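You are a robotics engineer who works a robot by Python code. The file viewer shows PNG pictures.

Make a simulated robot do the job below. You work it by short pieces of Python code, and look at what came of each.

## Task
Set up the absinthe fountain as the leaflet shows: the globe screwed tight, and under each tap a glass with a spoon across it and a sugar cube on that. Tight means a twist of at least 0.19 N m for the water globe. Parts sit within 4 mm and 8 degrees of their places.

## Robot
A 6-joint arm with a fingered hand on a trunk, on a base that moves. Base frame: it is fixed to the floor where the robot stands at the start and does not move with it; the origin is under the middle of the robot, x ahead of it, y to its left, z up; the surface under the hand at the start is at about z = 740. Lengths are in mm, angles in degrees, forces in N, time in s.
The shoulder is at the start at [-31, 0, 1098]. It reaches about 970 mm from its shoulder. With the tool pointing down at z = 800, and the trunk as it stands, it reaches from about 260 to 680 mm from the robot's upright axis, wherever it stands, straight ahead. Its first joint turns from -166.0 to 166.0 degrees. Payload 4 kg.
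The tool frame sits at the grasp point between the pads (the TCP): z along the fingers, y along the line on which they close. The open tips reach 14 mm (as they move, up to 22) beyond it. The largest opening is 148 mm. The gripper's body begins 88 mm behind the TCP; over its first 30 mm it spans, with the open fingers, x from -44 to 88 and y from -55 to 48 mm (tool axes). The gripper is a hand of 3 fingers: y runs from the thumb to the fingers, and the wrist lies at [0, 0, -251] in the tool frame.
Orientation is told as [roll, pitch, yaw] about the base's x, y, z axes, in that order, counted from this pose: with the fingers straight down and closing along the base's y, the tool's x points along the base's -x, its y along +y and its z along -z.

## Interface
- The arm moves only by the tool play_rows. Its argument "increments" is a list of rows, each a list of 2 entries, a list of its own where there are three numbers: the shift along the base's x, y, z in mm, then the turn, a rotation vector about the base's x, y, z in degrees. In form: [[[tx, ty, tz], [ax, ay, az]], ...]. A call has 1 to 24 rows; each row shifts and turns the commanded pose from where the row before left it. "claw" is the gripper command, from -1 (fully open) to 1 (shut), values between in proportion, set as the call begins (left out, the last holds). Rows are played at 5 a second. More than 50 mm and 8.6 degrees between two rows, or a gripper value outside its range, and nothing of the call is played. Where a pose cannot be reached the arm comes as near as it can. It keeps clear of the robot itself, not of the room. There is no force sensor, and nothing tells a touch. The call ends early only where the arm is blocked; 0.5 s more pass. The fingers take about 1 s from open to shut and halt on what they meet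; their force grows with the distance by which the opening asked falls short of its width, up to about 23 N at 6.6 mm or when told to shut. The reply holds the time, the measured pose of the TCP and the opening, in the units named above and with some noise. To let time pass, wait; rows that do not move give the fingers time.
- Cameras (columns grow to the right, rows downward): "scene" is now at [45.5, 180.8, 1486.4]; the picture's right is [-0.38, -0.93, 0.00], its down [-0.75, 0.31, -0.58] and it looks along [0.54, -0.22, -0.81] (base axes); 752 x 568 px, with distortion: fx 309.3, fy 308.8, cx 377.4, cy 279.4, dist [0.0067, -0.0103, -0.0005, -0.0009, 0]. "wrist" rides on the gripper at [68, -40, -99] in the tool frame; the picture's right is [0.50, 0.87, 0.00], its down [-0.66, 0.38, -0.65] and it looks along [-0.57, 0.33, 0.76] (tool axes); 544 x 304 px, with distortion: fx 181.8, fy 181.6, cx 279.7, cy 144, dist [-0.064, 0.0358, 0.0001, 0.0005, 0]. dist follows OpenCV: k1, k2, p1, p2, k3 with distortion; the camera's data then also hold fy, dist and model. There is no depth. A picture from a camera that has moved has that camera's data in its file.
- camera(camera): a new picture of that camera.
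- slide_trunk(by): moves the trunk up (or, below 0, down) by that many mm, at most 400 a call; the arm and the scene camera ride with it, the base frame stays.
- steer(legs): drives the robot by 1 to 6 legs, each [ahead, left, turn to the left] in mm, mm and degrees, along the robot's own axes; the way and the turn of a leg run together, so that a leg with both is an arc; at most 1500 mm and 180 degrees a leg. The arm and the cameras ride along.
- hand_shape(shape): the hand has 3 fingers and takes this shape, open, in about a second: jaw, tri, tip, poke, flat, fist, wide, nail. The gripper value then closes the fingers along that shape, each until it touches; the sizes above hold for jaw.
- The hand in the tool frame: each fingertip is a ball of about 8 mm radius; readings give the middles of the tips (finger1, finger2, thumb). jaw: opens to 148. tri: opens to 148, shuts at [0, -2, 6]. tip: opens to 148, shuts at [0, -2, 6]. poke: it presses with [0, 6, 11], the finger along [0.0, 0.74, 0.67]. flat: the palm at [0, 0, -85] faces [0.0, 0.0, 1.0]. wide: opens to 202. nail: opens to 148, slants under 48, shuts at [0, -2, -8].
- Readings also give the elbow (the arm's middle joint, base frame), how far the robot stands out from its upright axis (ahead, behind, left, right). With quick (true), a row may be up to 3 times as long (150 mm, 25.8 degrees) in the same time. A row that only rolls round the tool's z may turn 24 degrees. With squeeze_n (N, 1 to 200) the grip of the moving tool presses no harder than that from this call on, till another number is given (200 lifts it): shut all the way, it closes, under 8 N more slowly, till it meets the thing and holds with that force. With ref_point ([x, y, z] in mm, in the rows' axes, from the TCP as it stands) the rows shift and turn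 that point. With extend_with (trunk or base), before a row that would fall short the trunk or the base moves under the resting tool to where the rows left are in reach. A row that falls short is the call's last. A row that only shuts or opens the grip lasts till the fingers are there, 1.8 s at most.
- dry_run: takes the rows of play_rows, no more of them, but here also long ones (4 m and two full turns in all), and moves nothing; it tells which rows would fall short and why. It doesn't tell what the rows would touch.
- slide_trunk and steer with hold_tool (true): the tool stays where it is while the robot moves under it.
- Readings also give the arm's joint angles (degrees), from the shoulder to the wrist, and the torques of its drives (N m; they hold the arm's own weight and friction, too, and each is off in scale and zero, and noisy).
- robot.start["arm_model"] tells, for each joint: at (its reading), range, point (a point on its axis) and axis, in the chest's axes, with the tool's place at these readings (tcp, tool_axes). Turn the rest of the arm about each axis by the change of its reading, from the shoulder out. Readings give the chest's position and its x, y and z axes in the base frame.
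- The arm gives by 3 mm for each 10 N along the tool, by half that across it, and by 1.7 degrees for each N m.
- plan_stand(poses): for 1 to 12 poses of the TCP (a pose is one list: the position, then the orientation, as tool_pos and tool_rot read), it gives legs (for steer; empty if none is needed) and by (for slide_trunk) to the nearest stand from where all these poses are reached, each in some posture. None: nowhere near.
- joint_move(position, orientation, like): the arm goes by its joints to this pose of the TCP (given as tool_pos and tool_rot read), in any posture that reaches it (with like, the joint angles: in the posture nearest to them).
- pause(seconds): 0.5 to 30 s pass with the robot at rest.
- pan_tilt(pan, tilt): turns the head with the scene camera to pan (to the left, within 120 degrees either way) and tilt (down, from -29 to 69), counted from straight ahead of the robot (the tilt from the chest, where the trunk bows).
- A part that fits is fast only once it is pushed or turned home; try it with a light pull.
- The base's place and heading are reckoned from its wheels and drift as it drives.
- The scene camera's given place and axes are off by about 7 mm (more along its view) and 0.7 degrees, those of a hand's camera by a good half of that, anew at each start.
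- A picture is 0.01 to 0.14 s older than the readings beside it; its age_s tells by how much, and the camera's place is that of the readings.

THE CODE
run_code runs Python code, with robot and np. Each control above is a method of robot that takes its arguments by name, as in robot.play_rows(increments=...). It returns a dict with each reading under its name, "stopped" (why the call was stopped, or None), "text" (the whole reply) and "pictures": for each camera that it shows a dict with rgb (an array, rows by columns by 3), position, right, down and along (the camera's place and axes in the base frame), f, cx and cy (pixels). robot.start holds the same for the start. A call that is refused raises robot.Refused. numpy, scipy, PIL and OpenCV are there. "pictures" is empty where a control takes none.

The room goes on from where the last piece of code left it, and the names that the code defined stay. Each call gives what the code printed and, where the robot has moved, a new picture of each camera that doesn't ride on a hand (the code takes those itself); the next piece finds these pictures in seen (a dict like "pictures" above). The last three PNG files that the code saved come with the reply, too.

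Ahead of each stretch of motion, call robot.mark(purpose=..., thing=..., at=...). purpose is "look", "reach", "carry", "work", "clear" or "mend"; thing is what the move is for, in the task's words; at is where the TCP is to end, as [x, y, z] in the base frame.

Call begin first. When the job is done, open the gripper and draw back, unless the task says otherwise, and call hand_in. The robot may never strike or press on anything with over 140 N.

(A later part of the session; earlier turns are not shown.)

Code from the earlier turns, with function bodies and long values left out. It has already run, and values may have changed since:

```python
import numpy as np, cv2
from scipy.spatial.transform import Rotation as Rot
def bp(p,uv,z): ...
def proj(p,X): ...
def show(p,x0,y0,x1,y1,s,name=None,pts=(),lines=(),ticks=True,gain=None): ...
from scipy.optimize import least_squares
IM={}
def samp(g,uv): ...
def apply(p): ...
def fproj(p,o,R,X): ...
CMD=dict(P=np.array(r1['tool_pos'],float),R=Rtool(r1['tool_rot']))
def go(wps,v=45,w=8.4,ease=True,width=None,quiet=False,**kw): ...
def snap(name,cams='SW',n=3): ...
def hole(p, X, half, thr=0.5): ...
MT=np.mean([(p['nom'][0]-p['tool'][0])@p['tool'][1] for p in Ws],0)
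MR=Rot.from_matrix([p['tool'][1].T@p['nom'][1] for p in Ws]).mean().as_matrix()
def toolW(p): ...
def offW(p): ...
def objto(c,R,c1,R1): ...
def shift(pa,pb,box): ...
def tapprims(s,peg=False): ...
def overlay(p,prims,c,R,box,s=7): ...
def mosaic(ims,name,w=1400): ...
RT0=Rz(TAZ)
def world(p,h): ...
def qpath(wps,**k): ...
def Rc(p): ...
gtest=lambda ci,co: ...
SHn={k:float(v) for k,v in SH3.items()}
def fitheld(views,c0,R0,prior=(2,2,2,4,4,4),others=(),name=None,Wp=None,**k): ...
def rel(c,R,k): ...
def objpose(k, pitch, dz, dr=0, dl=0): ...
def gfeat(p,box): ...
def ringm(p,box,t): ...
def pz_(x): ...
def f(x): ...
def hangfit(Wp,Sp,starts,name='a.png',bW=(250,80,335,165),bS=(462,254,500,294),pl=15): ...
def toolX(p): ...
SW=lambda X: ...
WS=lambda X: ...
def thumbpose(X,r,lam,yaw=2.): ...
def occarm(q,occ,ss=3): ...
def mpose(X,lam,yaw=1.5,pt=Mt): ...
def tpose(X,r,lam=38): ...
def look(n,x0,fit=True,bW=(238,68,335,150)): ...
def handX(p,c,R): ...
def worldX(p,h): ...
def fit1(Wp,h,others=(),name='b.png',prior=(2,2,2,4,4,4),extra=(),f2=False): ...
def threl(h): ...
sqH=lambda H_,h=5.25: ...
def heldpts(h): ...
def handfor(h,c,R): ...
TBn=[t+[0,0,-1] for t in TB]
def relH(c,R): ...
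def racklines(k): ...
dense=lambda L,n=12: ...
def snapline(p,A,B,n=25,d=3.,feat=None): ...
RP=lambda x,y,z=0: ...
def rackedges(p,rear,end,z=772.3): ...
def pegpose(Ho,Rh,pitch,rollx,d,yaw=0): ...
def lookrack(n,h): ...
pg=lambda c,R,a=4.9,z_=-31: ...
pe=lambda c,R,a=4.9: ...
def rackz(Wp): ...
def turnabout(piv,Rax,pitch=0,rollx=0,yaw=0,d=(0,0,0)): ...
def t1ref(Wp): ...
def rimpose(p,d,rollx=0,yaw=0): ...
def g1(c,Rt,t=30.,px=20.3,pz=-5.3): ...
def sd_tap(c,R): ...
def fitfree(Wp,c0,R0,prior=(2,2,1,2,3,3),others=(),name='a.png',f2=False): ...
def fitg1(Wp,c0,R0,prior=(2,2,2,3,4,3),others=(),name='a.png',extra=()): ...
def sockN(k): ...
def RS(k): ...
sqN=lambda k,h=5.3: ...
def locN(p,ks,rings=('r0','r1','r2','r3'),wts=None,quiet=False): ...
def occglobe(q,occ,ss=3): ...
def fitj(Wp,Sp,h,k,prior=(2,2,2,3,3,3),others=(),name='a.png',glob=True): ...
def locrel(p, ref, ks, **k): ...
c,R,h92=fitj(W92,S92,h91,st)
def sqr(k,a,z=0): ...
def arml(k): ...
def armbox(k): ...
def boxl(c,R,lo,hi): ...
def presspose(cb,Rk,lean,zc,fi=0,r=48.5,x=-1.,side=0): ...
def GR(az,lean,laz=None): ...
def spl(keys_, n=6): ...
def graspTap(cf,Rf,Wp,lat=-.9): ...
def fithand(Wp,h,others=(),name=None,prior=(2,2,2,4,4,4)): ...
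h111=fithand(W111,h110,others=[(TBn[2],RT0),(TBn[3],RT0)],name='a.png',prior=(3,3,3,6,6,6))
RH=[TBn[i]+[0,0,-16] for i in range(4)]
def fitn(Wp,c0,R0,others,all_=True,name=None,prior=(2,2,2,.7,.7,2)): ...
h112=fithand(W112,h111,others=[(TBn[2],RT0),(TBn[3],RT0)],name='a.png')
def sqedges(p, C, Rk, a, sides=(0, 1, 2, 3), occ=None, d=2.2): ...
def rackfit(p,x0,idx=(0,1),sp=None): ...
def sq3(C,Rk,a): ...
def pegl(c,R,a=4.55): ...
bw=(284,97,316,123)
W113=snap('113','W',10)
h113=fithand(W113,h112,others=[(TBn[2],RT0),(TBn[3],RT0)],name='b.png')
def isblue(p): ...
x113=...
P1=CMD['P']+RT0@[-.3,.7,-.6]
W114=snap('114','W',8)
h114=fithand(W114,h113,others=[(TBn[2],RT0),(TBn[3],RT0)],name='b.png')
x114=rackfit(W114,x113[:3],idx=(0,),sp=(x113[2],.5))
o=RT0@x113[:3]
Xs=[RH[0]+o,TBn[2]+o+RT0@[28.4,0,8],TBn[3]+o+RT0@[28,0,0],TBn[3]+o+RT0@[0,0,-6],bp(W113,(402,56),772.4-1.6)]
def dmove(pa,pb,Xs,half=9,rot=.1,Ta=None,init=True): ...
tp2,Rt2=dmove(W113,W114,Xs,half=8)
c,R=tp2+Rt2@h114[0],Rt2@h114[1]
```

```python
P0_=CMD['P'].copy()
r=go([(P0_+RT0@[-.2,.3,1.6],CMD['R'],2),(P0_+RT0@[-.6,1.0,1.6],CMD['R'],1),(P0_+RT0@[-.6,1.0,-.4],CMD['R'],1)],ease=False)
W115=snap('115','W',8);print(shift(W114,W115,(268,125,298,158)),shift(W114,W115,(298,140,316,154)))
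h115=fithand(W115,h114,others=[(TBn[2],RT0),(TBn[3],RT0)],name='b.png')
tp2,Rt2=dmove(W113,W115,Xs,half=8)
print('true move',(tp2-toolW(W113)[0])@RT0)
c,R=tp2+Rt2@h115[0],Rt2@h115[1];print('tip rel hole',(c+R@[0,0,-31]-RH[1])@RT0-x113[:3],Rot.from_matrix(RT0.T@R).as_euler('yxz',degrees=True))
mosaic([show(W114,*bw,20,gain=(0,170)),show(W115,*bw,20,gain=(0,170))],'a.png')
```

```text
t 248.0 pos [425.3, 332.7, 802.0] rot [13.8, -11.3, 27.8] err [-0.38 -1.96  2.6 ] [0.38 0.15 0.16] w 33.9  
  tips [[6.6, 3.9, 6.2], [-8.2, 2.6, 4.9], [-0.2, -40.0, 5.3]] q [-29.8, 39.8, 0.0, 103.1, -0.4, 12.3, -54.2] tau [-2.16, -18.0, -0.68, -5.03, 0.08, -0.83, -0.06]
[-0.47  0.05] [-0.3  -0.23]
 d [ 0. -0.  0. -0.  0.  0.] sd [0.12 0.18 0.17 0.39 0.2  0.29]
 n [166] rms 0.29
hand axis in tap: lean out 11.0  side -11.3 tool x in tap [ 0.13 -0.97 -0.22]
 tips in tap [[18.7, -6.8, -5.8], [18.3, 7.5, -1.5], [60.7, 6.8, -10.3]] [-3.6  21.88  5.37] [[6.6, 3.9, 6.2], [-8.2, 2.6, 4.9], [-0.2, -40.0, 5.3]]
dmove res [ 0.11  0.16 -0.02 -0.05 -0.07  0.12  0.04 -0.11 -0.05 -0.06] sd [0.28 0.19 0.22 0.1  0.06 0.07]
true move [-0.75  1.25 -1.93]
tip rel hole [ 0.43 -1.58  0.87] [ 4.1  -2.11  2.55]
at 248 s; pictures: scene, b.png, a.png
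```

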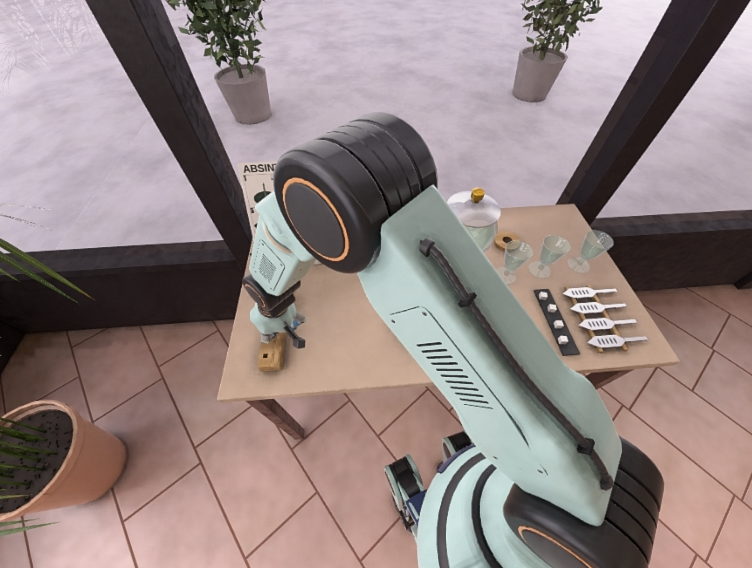

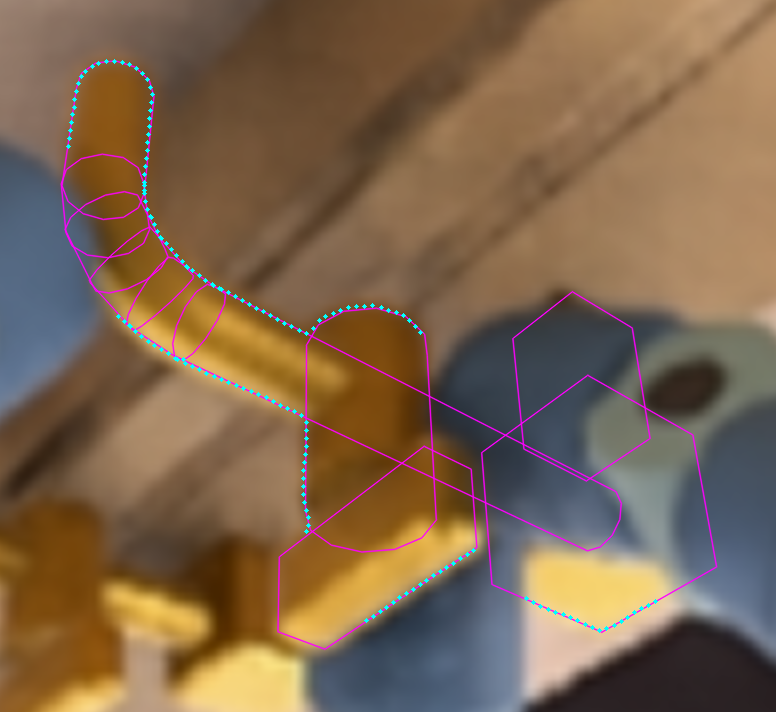

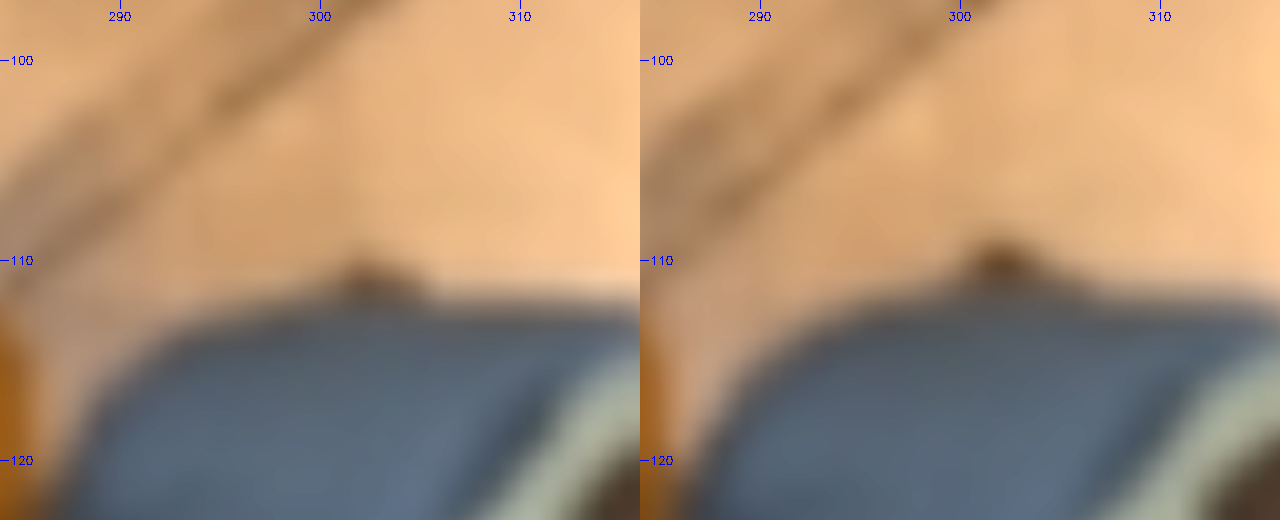

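```python
ims=[];bw2=(286,100,314,120)
for n,h_ in (('W90',None),('W91',None),('W92',None),('W111',h111),('W112b',h112),('W113',h113),('W114',h114),('W115',h115)):
    p=IM[n]
    if h_ is None: h_=fithand(p,h92)
    ex=p.get('ex');p['ex']=np.zeros(6);apply(p)
    c_,R_=world(p,h_);L=pegl(c_,R_)
    ims+= [show(p,*bw2,12.5,gain=(0,200)),show(p,*bw2,12.5,gain=(0,200),lines=L)]
    if ex is not None: p['ex']=ex;apply(p)
mosaic(ims,'a.png')
```

```text
d [ 0.   -0.02  0.01  0.01  0.03  0.04] sd [0.19 0.24 0.23 0.42 0.41 0.41]
 n [183] rms 0.34
hand axis in tap: lean out 21.0  side -2.1 tool x in tap [-0.02 -1.   -0.03]
 tips in tap [[19.5, -7.9, -3.7], [20.6, 6.8, -4.3], [64.7, -0.7, -22.5]] [-0.5  23.77  8.61] [[7.1, 4.2, 4.8], [-7.6, 3.1, 5.5], [-0.4, -44.7, 6.4]]
 d [ 0.01 -0.02  0.02  0.01  0.07  0.06] sd [0.2  0.23 0.23 0.41 0.39 0.37]
 n [186] rms 0.40
hand axis in tap: lean out 21.0  side -0.8 tool x in tap [-0.01 -1.   -0.01]
 tips in tap [[18.8, -8.2, -4.6], [18.9, 7.0, -4.8], [65.1, -1.0, -22.2]] [-0.57 24.38  8.48] [[7.5, 5.2, 5.9], [-7.7, 5.0, 6.3], [0.2, -44.4, 5.8]]
 d [ 0.01 -0.05  0.06  0.02  0.17  0.14] sd [0.2  0.22 0.22 0.44 0.37 0.36]
 n [184] rms 0.41
hand axis in tap: lean out 21.6  side -0.8 tool x in tap [-0.   -1.   -0.02]
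 tips in tap [[18.9, -8.5, -4.3], [19.0, 6.8, -4.5], [65.1, -0.9, -22.3]] [-1.01 24.37  8.95] [[7.5, 5.2, 5.9], [-7.7, 5.0, 6.3], [0.2, -44.4, 5.8]]
at 248 s; pictures: a.png
```

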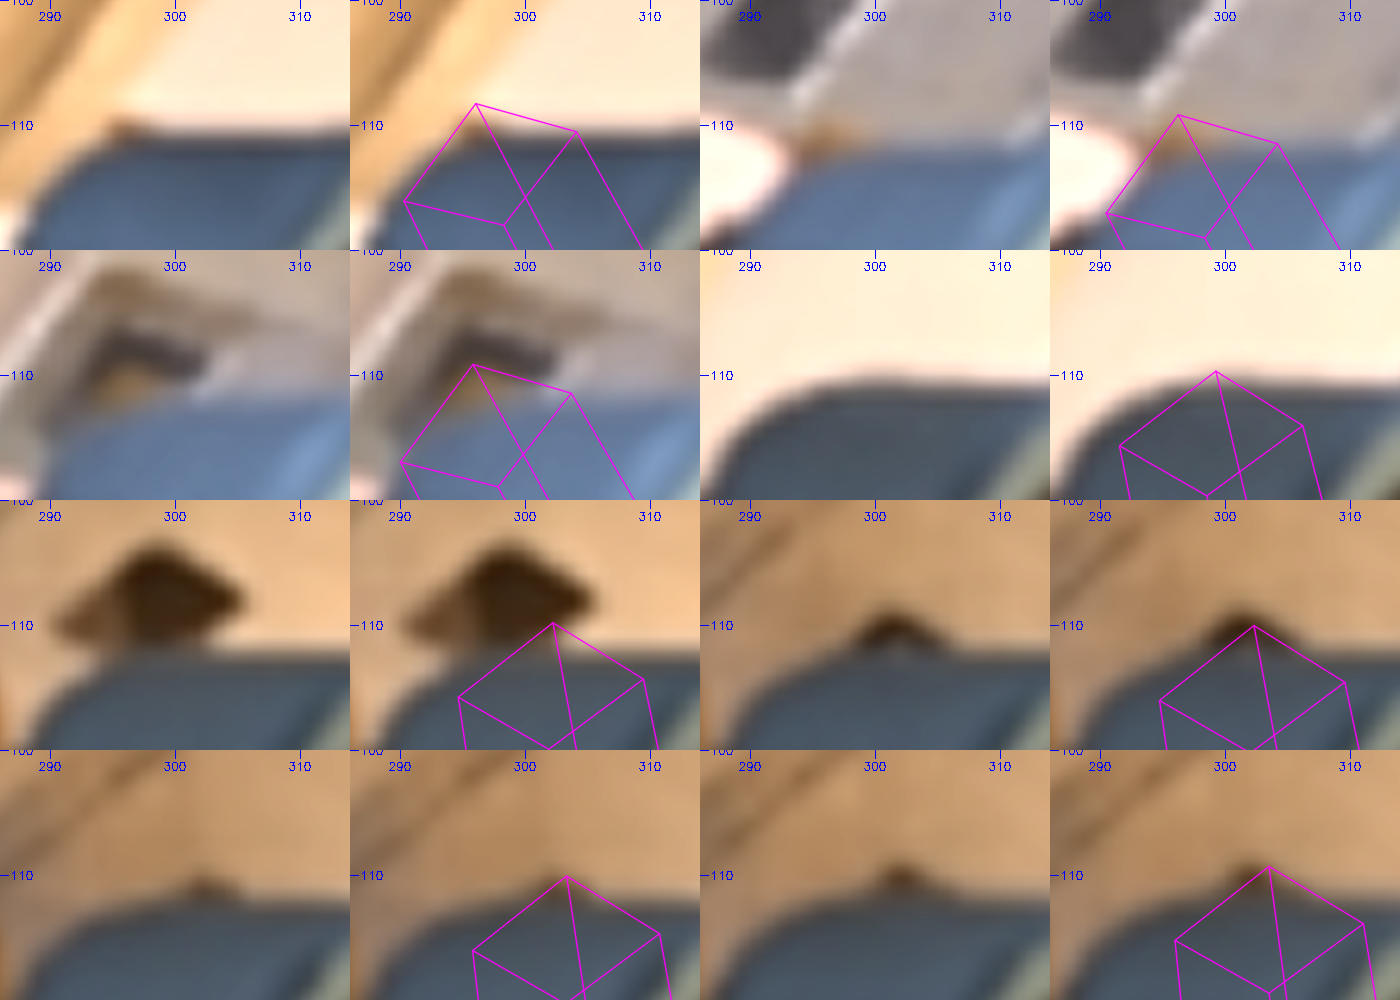

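```python
P0_=CMD['P'].copy()
r=go([(P0_+[0,0,3.8],CMD['R'],2)],ease=False)
def rackchk(name,href,Wref=None):
    W=snap(name,'W',8);h=fithand(W,href,others=[(TBn[2],RT0),(TBn[3],RT0)],name='b.png')
    tp2,Rt2=dmove(W113,W,Xs,half=8);print('true move',(tp2-toolW(W113)[0])@RT0)
    c,R=tp2+Rt2@h[0],Rt2@h[1];print('tip rel hole',(c+R@[0,0,-31]-RH[1])@RT0-x113[:3],Rot.from_matrix(RT0.T@R).as_euler('yxz',degrees=True))
    return W,h,c,R
W116,h116,c,R=rackchk('116',h115)
mosaic([show(W116,*bw,20,gain=(0,170)),show(W116,*bw,20,gain=(0,170),lines=pegl(*world(W116,h116)))],'a.png')
```

```text
t 248.9 pos [426.6, 334.6, 803.8] rot [13.8, -11.3, 27.9] err [ 0.92 -0.06  0.6 ] [0.38 0.15 0.26] w 33.5  
  tips [[6.8, 4.5, 6.6], [-8.0, 3.4, 4.9], [-0.2, -40.0, 5.3]] q [-29.8, 39.6, 0.0, 103.0, -0.3, 12.5, -54.3] tau [-0.85, -19.57, -0.57, -4.94, 0.06, -0.3, -0.06]
 d [-0.    0.   -0.    0.   -0.   -0.01] sd [0.13 0.19 0.18 0.39 0.21 0.3 ]
 n [168] rms 0.36
hand axis in tap: lean out 11.3  side -10.9 tool x in tap [ 0.15 -0.96 -0.22]
 tips in tap [[18.9, -7.7, -5.2], [18.1, 6.4, -0.5], [61.3, 6.9, -9.5]] [-4.58 22.26  6.64] [[6.8, 4.5, 6.6], [-8.0, 3.4, 4.9], [-0.2, -40.0, 5.3]]
dmove res [-0.05  0.39 -0.03 -0.02 -0.04 -0.16  0.19  0.11  0.04 -0.09] sd [0.31 0.2  0.22 0.1  0.08 0.07]
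true move [-1.85  1.83  0.31]
tip rel hole [-1.53  0.05  2.22] [ 4.08 -2.04  1.61]
at 249 s; pictures: scene, b.png, a.png
```

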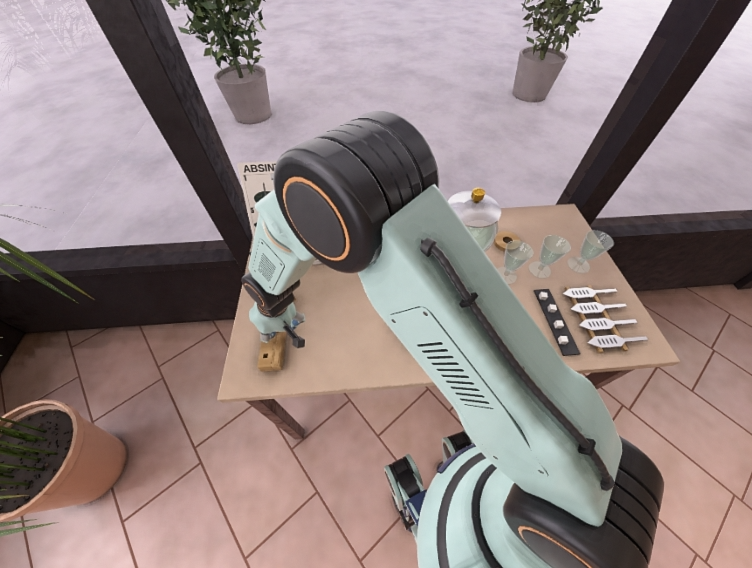

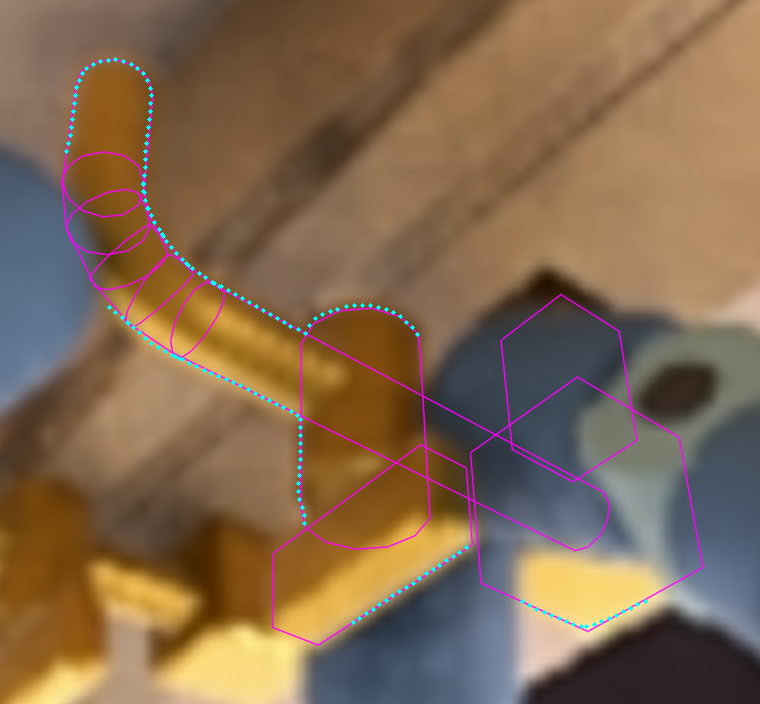

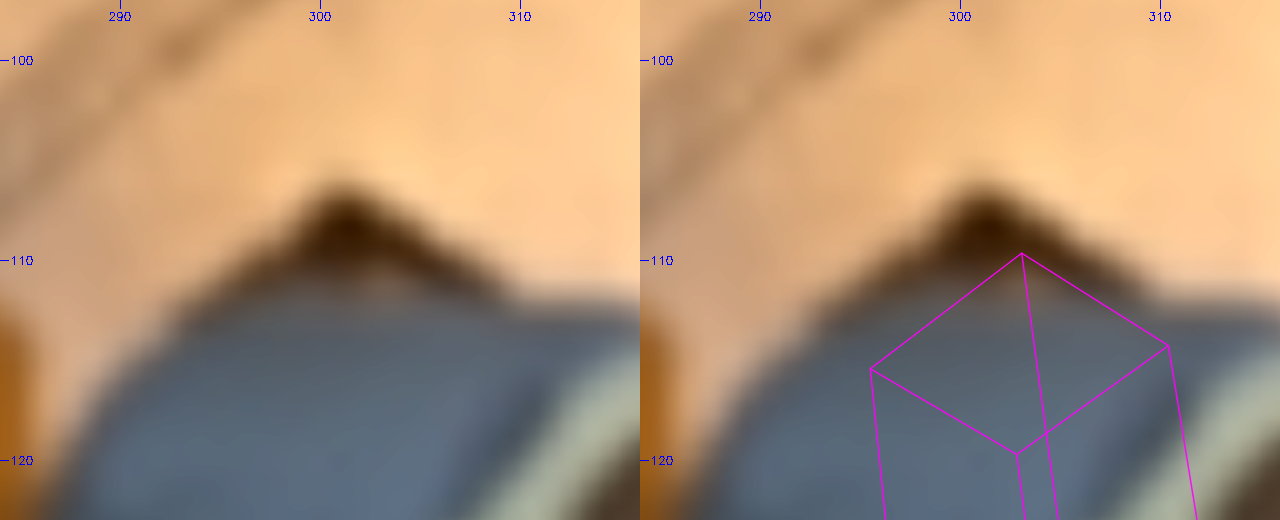

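```python
cn,Rn=world(W116,h116)
x0=(cn+Rn@[0,0,-31]-RH[1])@RT0-np.array([-1.53,.05,2.22]);print(x0)
def isblue(p): return lambda Q:(samp(p['rgb'][...,2].astype(float)-p['rgb'][...,0],Q[18:])>2).any()
def rackfit(p,x0,idx=(0,1),sp=None,a1=5.28,sides={0:(0,1,2,3),1:(0,1,2,3)},d=2.2):
    x=np.array(x0[:3],float)
    for it in range(4):
        E=[(i,e) for i in idx for e in sqedges(p,RH[i]+RT0@x,RT0,a1,sides=sides[i],occ=isblue(p),d=d)]
        f=lambda y:np.r_[[(proj(p,RH[i]+RT0@(y+e[0]))-e[1])@e[2]/.2 for i,e in E],[] if sp is None else (y[2]-sp[0])/sp[1]]
        so=least_squares(f,x,loss='soft_l1');x=so.x
    print(p['name'],'rack',x,'n',[sum(i==j for j,e in E) for i in idx],'sd',np.sqrt(np.diag(np.linalg.pinv(so.jac.T@so.jac))).round(2),'res1',[round(float(r_*.2),2) for r_,(i,e) in zip(so.fun,E) if i==1]);return x
x116=rackfit(W116,x0,sides={0:(0,1,2,3),1:(0,3)},d=1.8)
print('tip',(cn+Rn@[0,0,-31]-RH[1])@RT0-x116)
x116b=rackfit(W116,x0,idx=(1,),sp=(x0[2],.01),sides={1:(0,3)},d=1.8);print('tip',(cn+Rn@[0,0,-31]-RH[1])@RT0-x116b)
mosaic([show(W116,*bw,20,gain=(0,200),lines=pegl(cn,Rn)+[sq3(RH[1]+RT0@x_,RT0,5.28)]) for x_ in (x0,x116)],'a.png')
```

```text
[-0.32 -0.41 -2.28]
W116 rack [ 0.54 -0.67 -1.52] n [28, 14] sd [0.17 0.05 0.18] res1 [-0.22, -0.1, 0.02, -0.33, -0.34, -0.42, -0.48, -0.2, -0.09, -0.02, 0.1, -0.1, 0.06, 0.01]
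tip [-2.39  0.31  1.45]
W116 rack [ 0.16 -0.23 -2.28] n [14] sd [0.11 0.08 0.01] res1 [0.07, 0.2, 0.28, -0.05, -0.06, -0.15, -0.21, -0.13, -0.08, 0.07, -0.01, -0.04, 0.08, 0.09]
tip [-2.01 -0.13  2.22]
at 249 s; pictures: a.png
```

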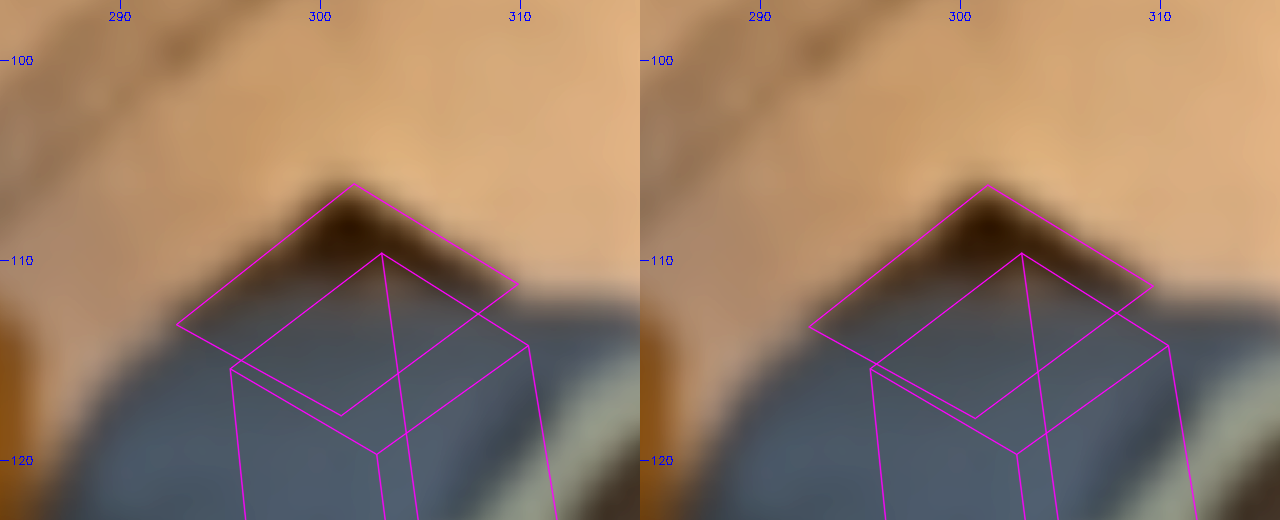

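```python
r=go([(CMD['P']+RT0@[1.7,0,-1.0],CMD['R'],1)],ease=False)
W117,h117,c,R=rackchk('117',h116)
def rackdirect(W,h,c,R):
    cn,Rn=world(W,h);t=(c+R@[0,0,-31]-RH[1])@RT0-x113[:3];x0=(cn+Rn@[0,0,-31]-RH[1])@RT0-t
    xb=rackfit(W,x0+[.3,0,.3],idx=(1,),sp=(x0[2]+.3,.01),sides={1:(0,3)},d=1.6);print('tip (hole 1 edges)',(cn+Rn@[0,0,-31]-RH[1])@RT0-xb)
    xa=rackfit(W,x0+[.3,0,.3],idx=(0,),sp=(x0[2]+.3,.01));print('tip (hole 0)',(cn+Rn@[0,0,-31]-RH[1])@RT0-xa)
    mosaic([show(W,*bw,20,gain=(0,200)),show(W,*bw,20,gain=(0,200),lines=pegl(cn,Rn)+[sq3(RH[1]+RT0@xa,RT0,5.28)])],'a.png')
rackdirect(W117,h117,c,R)
```

```text
t 249.5 pos [425.9, 332.1, 803.4] rot [13.8, -11.3, 27.8] err [-0.28 -0.96  1.2 ] [0.38 0.15 0.16] w 32.8  
  tips [[7.5, 3.6, 5.6], [-8.0, 3.4, 4.8], [0.9, -38.3, 5.3]] q [-29.6, 39.6, 0.0, 103.5, 0.2, 12.0, -55.0] tau [-1.13, -19.28, -0.18, -4.3, 0.04, -0.21, -0.07]
 d [-0.  0. -0. -0.  0.  0.] sd [0.11 0.18 0.18 0.41 0.19 0.28]
 n [159] rms 0.30
hand axis in tap: lean out 8.4  side -11.2 tool x in tap [ 0.13 -0.97 -0.21]
 tips in tap [[20.0, -8.5, -4.4], [18.4, 6.4, -0.4], [60.3, 4.3, -7.5]] [-4.16 22.43  5.86] [[7.5, 3.6, 5.6], [-8.0, 3.4, 4.8], [0.9, -38.3, 5.3]]
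dmove res [ 0.02  0.04 -0.04 -0.1   0.15  0.09 -0.12 -0.02 -0.   -0.01] sd [0.25 0.18 0.22 0.09 0.06 0.07]
true move [-0.1   2.11 -1.49]
tip rel hole [-0.99 -0.14  1.23] [ 6.58 -1.78  3.2 ]
W117 rack [ 1.73 -0.8  -0.98] n [13] sd [0.14 0.09 0.01] res1 [0.18, 0.16, 0.12, 0.01, -0.4, -0.71, -0.39, 0.14, -0.01, -0.07, 0.08, -0.05, 0.13]
tip (hole 1 edges) [-1.97 -0.11  0.93]
W117 rack [ 1.06 -0.76 -0.98] n [28] sd [0.06 0.04 0.01] res1 []
tip (hole 0) [-1.3  -0.15  0.93]
at 250 s; pictures: scene, b.png, a.png
```

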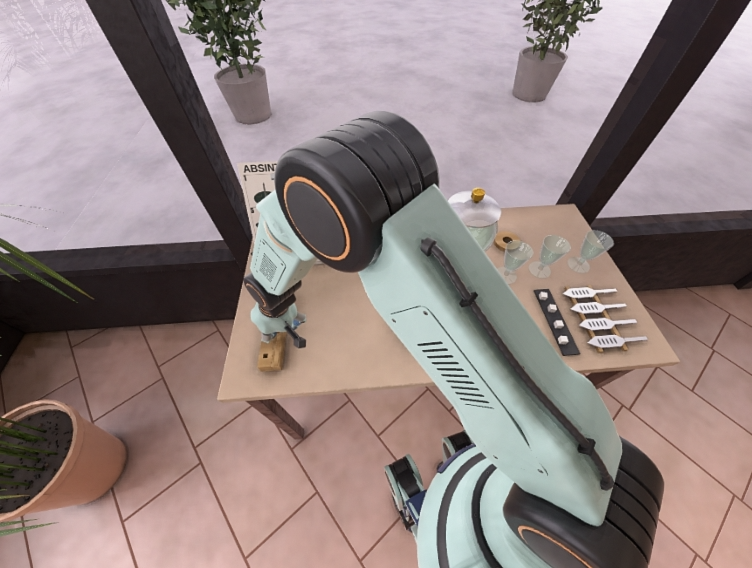

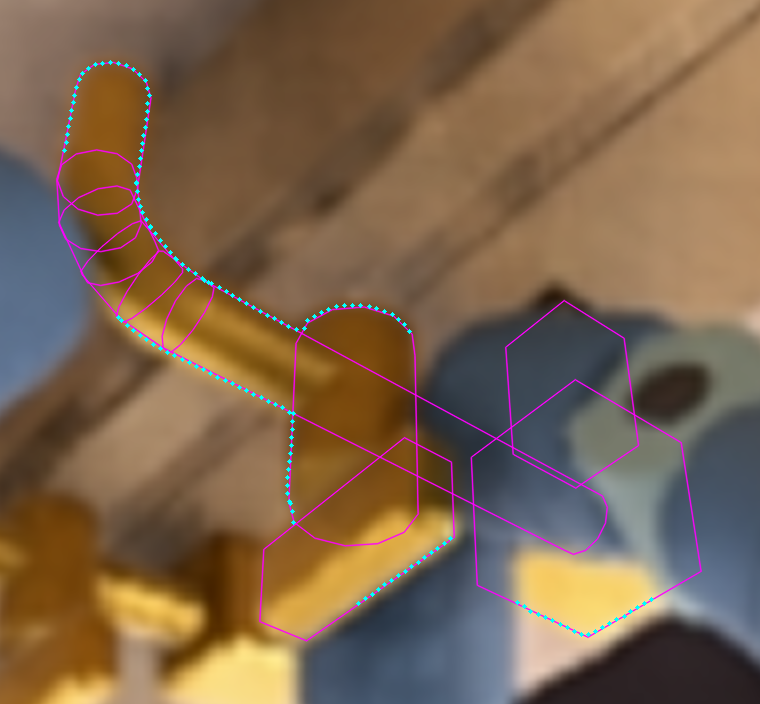

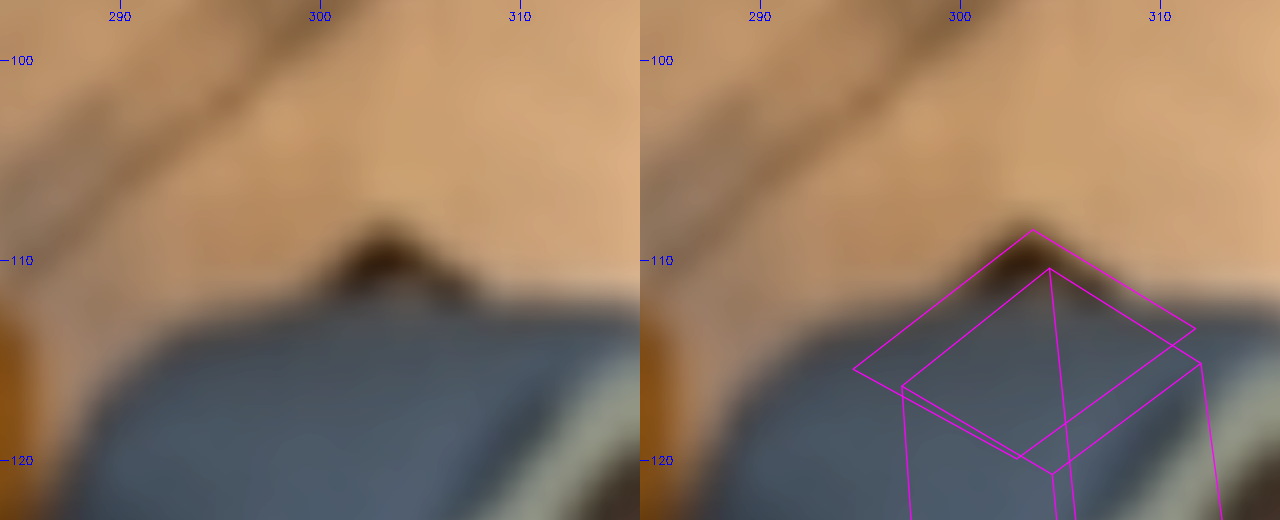

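```python
P0_=CMD['P'].copy()
r=go([(P0_+RT0@[1.2,-.15,.9],CMD['R'],1.6),(P0_+RT0@[2.5,-.25,.7],CMD['R'],1.4),(P0_+RT0@[2.5,-.25,-2.6],CMD['R'],1.2)],ease=False)
W118,h118,c,R=rackchk('118',h117)
mosaic([show(W118,*bw,20,gain=(0,200)),show(W118,*bw,20,gain=(0,200),lines=pegl(*world(W118,h118)))],'a.png')
```

```text
t 251.0 pos [425.4, 329.4, 799.4] rot [13.8, -11.3, 27.8] err [-1.38 -1.26 -0.2 ] [0.38 0.15 0.16] w 32.8  
  tips [[6.8, 1.7, 5.0], [-8.6, -0.4, 4.4], [0.1, -37.2, 4.7]] q [-29.5, 39.8, 0.0, 103.6, 0.7, 11.8, -55.6] tau [-1.3, -19.52, -0.11, -4.55, -0.15, -0.31, 0.0]
 d [ 0.    0.07 -0.08 -0.1   0.12  0.06] sd [0.08 0.18 0.17 0.42 0.17 0.26]
 n [175] rms 0.35
hand axis in tap: lean out 0.7  side -13.8 tool x in tap [ 0.14 -0.96 -0.24]
 tips in tap [[18.6, -7.8, -4.3], [18.5, 7.1, 0.0], [56.2, 3.9, -1.5]] [-4.32 18.95  2.92] [[6.8, 1.7, 5.0], [-8.6, -0.4, 4.4], [0.1, -37.2, 4.7]]
dmove res [-0.39  0.75  0.03 -0.06  0.1   0.29 -0.74 -0.21  0.14 -0.08] sd [0.33 0.22 0.27 0.11 0.08 0.08]
true move [ 2.81  1.78 -3.7 ]
tip rel hole [ 2.04 -1.84  1.87] [14.28 -4.32  4.72]
at 251 s; pictures: scene, b.png, a.png
```

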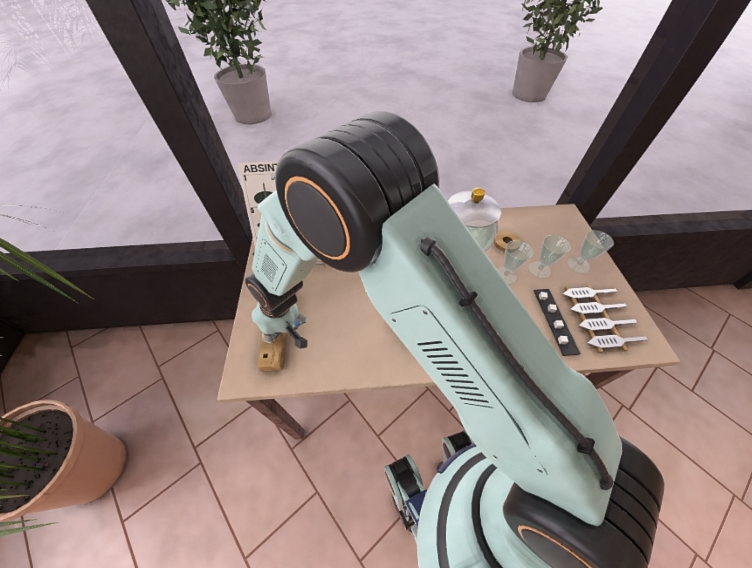

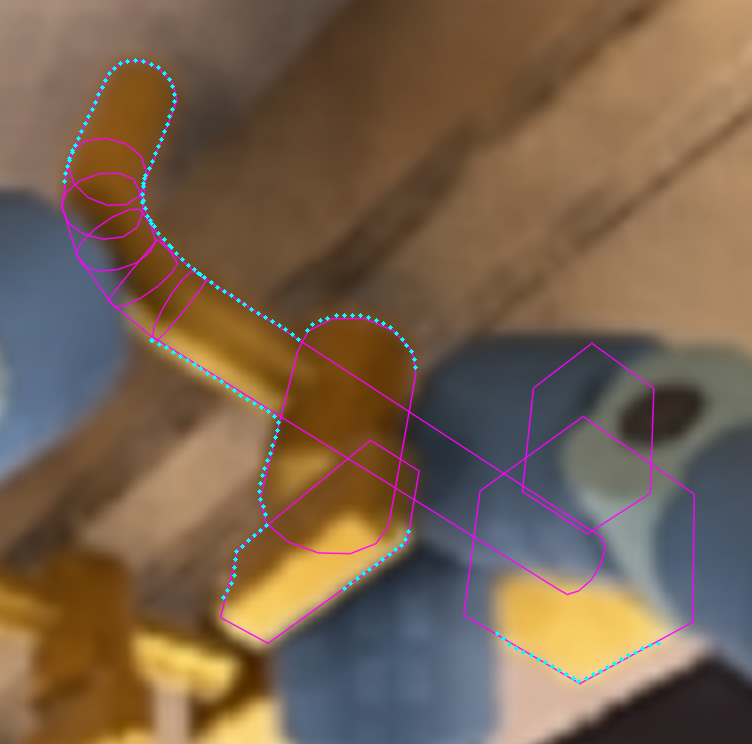

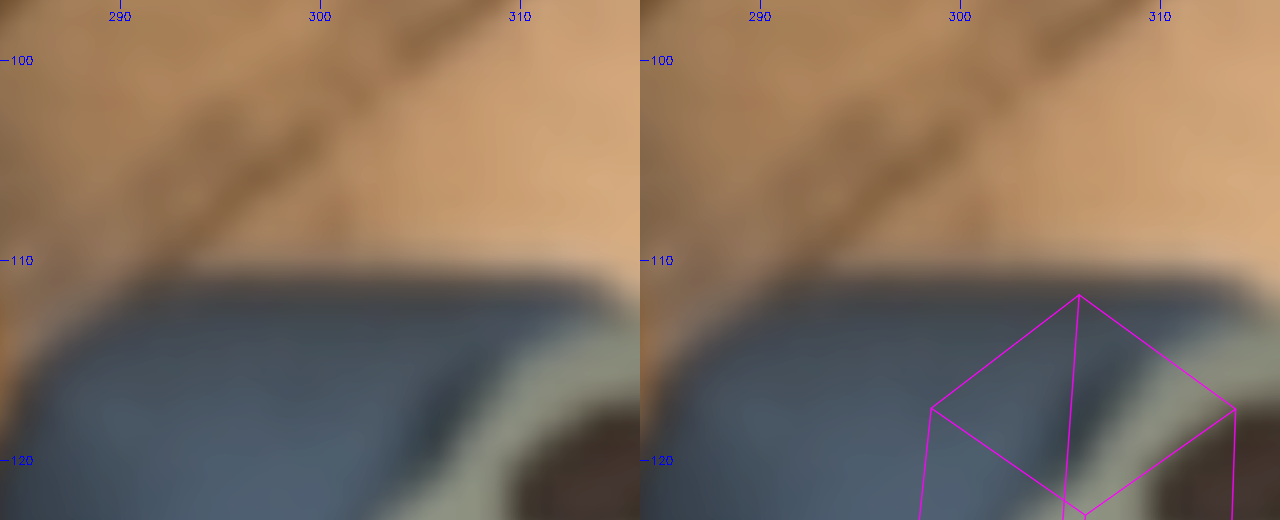

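```python
W118b=snap('118b','W',12);W118b['nom']=W118['nom'];apply(W118b);print(shift(W118,W118b,(240,90,290,158)),W118b['tips'])
h118=fithand(W118b,h118,others=[(TBn[2],RT0),(TBn[3],RT0)],name='b.png')
cn,Rn=world(W118b,h118);tn=(cn+Rn@[0,0,-31]-RH[1])@RT0
for zt in(.6,1.2,1.9):
    uv,a=hole(W118b,RH[0]+RT0@[0,-.5,tn[2]-zt],8);x0=(bp(W118b,uv,772.4+tn[2]-zt)-RH[0])@RT0
    xa=rackfit(W118b,x0,idx=(0,),sp=(x0[2],.01));print(zt,'tip (hole 0)',tn-xa)
for W_,h_,zt in ((W113,h113,2.0),(W114,h114,.58),(W115,h115,.87),(W116,h116,2.2),(W117,h117,1.23)):
    c_,R_=world(W_,h_);t_=(c_+R_@[0,0,-31]-RH[1])@RT0
    uv,a=hole(W_,RH[0]+RT0@[0,-.5,t_[2]-zt],8);x0=(bp(W_,uv,772.4+t_[2]-zt)-RH[0])@RT0
    xa=rackfit(W_,x0,idx=(0,),sp=(x0[2],.01));print(zt,'tip (hole 0)',t_-xa)
S118=snap('118','S');u=proj(S118,RH[1]);b=(int(u[0]-25),int(u[1]-25),int(u[0]+35),int(u[1]+35))
mosaic([show(S118,*b,11),overlay(S118,tapprims(SHn,True),cn,Rn,b,11),show(W118b,180,10,420,200,4)],'a.png')
```

```text
[-0.  0.] [[  6.8   1.7   5. ]
 [ -8.6  -0.4   4.4]
 [  0.1 -37.2   4.7]]
 d [-0.  0. -0. -0. -0. -0.] sd [0.08 0.18 0.17 0.42 0.17 0.26]
 n [175] rms 0.36
hand axis in tap: lean out 0.7  side -13.9 tool x in tap [ 0.14 -0.96 -0.24]
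 tips in tap [[18.6, -7.8, -4.3], [18.5, 7.1, 0.0], [56.2, 3.9, -1.5]] [-4.36 18.94  2.93] [[6.8, 1.7, 5.0], [-8.6, -0.4, 4.4], [0.1, -37.2, 4.7]]
W118b rack [ 1.59  0.37 -1.63] n [28] sd [0.06 0.04 0.01] res1 []
0.6 tip (hole 0) [ 0.42 -1.2   0.64]
W118b rack [ 0.96  0.44 -2.23] n [28] sd [0.06 0.04 0.01] res1 []
1.2 tip (hole 0) [ 1.04 -1.27  1.24]
W118b rack [ 0.24  0.53 -2.93] n [28] sd [0.06 0.04 0.01] res1 []
1.9 tip (hole 0) [ 1.77 -1.36  1.94]
W113 rack [-0.08 -0.55 -1.65] n [28] sd [0.06 0.04 0.01] res1 []
2.0 tip (hole 0) [ 0.65 -1.    2.04]
W114 rack [-1.58 -1.15 -0.44] n [28] sd [0.06 0.04 0.01] res1 []
0.58 tip (hole 0) [ 0.34 -0.98  0.62]
W115 rack [-0.02 -0.47 -2.12] n [28] sd [0.06 0.04 0.01] res1 []
0.87 tip (hole 0) [ 0.23 -1.6   0.91]
W116 rack [-0.28 -0.57 -2.31] n [28] sd [0.06 0.04 0.01] res1 []
2.2 tip (hole 0) [-1.57  0.21  2.24]
W117 rack [ 0.71 -0.72 -1.32] n [28] sd [0.06 0.04 0.01] res1 []
1.23 tip (hole 0) [-0.96 -0.19  1.27]
at 251 s; pictures: b.png, a.png
```

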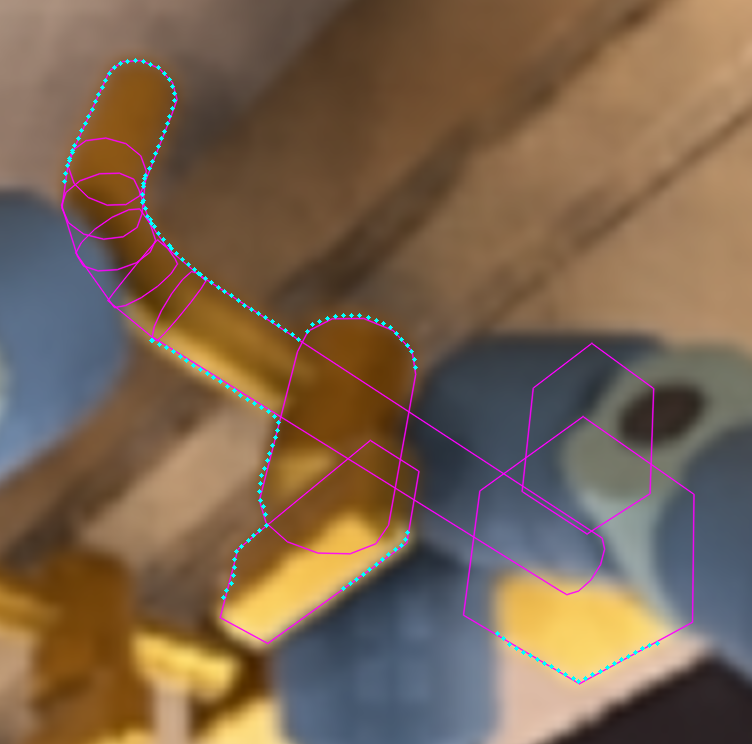

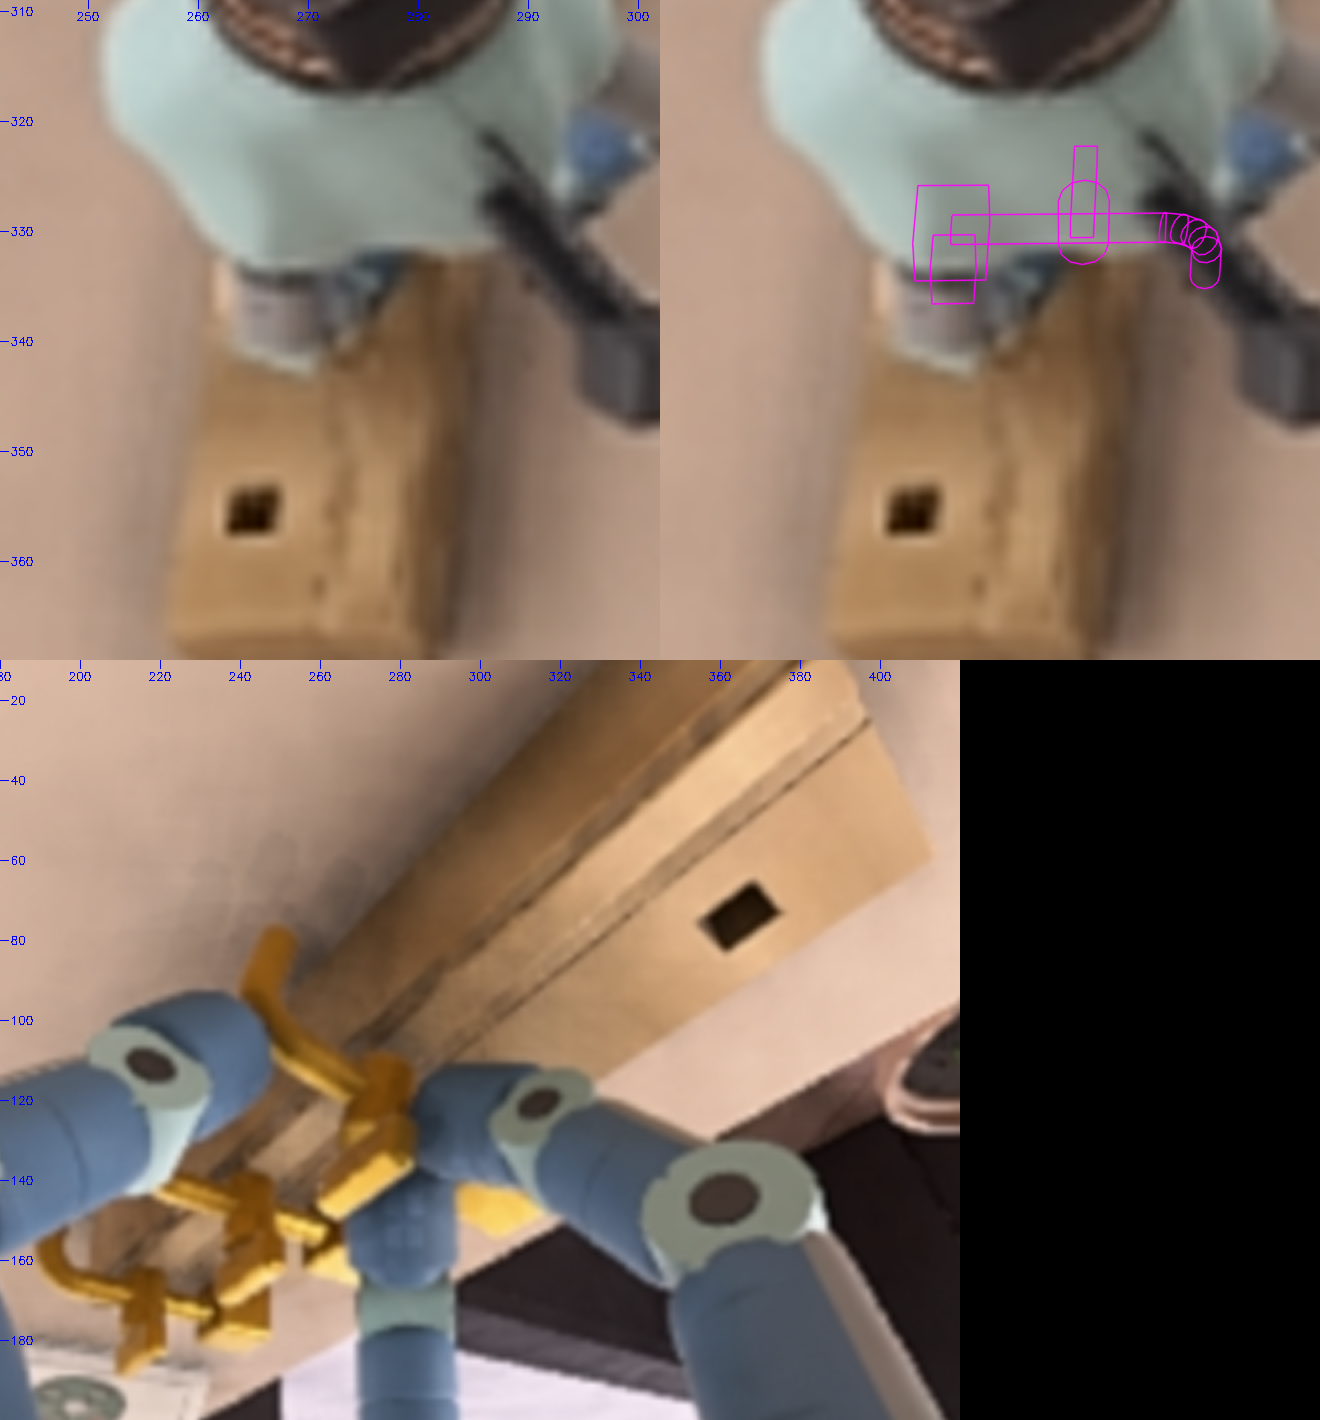

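```python
xa=np.array([1.5,.35,-1.9]);Hw=RH[1]+RT0@xa
print((cn+Rn@[0,0,-31]-Hw)@RT0)
tipw=cn+Rn@[0,0,-31]
P1=CMD['P']+[0,0,1.8];R1=CMD['R']
c1,Rr1=pegpose(Hw,RT0,10.5,-1.5,[.1,-.1,3.0],yaw=1.5)
P2,R2=objto(cn,Rn,c1,Rr1)
qpath([(P1,R1),(P2,R2)],v=2.5,w=2.2,ease=False)
r=go([(P1,R1),(P2,R2)],v=2.5,w=2.2,ease=False)
W119=snap('119','W',10);h119=fithand(W119,h118,others=[(TBn[2],RT0),(TBn[3],RT0)],name='b.png')
cn,Rn=world(W119,h119);tn=(cn+Rn@[0,0,-31]-RH[1])@RT0;print(Rot.from_matrix(RT0.T@Rn).as_euler('yxz',degrees=True),offW(W119)@RT0)
for zt in(2.,3.,4.):
    uv,a=hole(W119,RH[0]+RT0@[0,-.5,tn[2]-zt],8);x0=(bp(W119,uv,772.4+tn[2]-zt)-RH[0])@RT0
    xa=rackfit(W119,x0,idx=(0,),sp=(x0[2],.01));print(zt,'tip (hole 0)',tn-xa)
    if zt==3: x3=xa
mosaic([show(W119,*bw,20,gain=(0,200)),show(W119,*bw,20,gain=(0,200),lines=pegl(cn,Rn)+[sq3(RH[1]+RT0@x3,RT0,5.28)])],'a.png')
```

```text
[ 0.51 -1.18  0.92]
1 [427. 331. 801.] [-30.  40. 103.  -2.  12. -53.] 0.0
2 [426. 331. 802.] [-31.  40. 103. -12.  13. -42.] 0.0
3 [425. 332. 803.] [-32.  40. 103. -20.  14. -32.] 0.0
4 [424. 332. 803.] [-33.  40. 103. -27.  15. -24.] 0.0
t 252.5 pos [424.4, 332.4, 803.9] rot [9.3, -13.8, 25.5] err [0.02 0.14 0.7 ] [ 0.08 -0.06 -0.1 ] w 32.9  
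  tips [[6.1, 0.6, 4.7], [-7.6, -1.5, 4.0], [-0.5, -37.6, 4.6]] q [-32.6, 39.8, 0.0, 102.8, -27.6, 15.2, -23.5] tau [-0.82, -20.11, -0.23, -4.82, -0.06, -0.27, -0.02]
 d [-0.  0. -0. -0.  0.  0.] sd [0.07 0.18 0.18 0.44 0.19 0.26]
 n [169] rms 0.34
hand axis in tap: lean out 0.2  side -13.6 tool x in tap [ 0.14 -0.96 -0.23]
 tips in tap [[19.0, -7.4, -3.6], [19.1, 5.9, 0.4], [55.8, 4.3, -0.8]] [-4.64 18.24  3.02] [[6.1, 0.6, 4.7], [-7.6, -1.5, 4.0], [-0.5, -37.6, 4.6]]
[10.57 -1.19  0.91] [1.38 0.59 0.88]
W119 rack [ 1.75 -1.3   0.15] n [28] sd [0.05 0.04 0.01] res1 []
2.0 tip (hole 0) [0.59 0.63 2.04]
W119 rack [ 0.87 -1.1  -0.85] n [28] sd [0.06 0.04 0.01] res1 []
3.0 tip (hole 0) [1.47 0.44 3.04]
W119 rack [-0.01 -0.91 -1.85] n [28] sd [0.07 0.04 0.01] res1 []
4.0 tip (hole 0) [2.35 0.24 4.04]
at 252 s; pictures: scene, b.png, a.png
```

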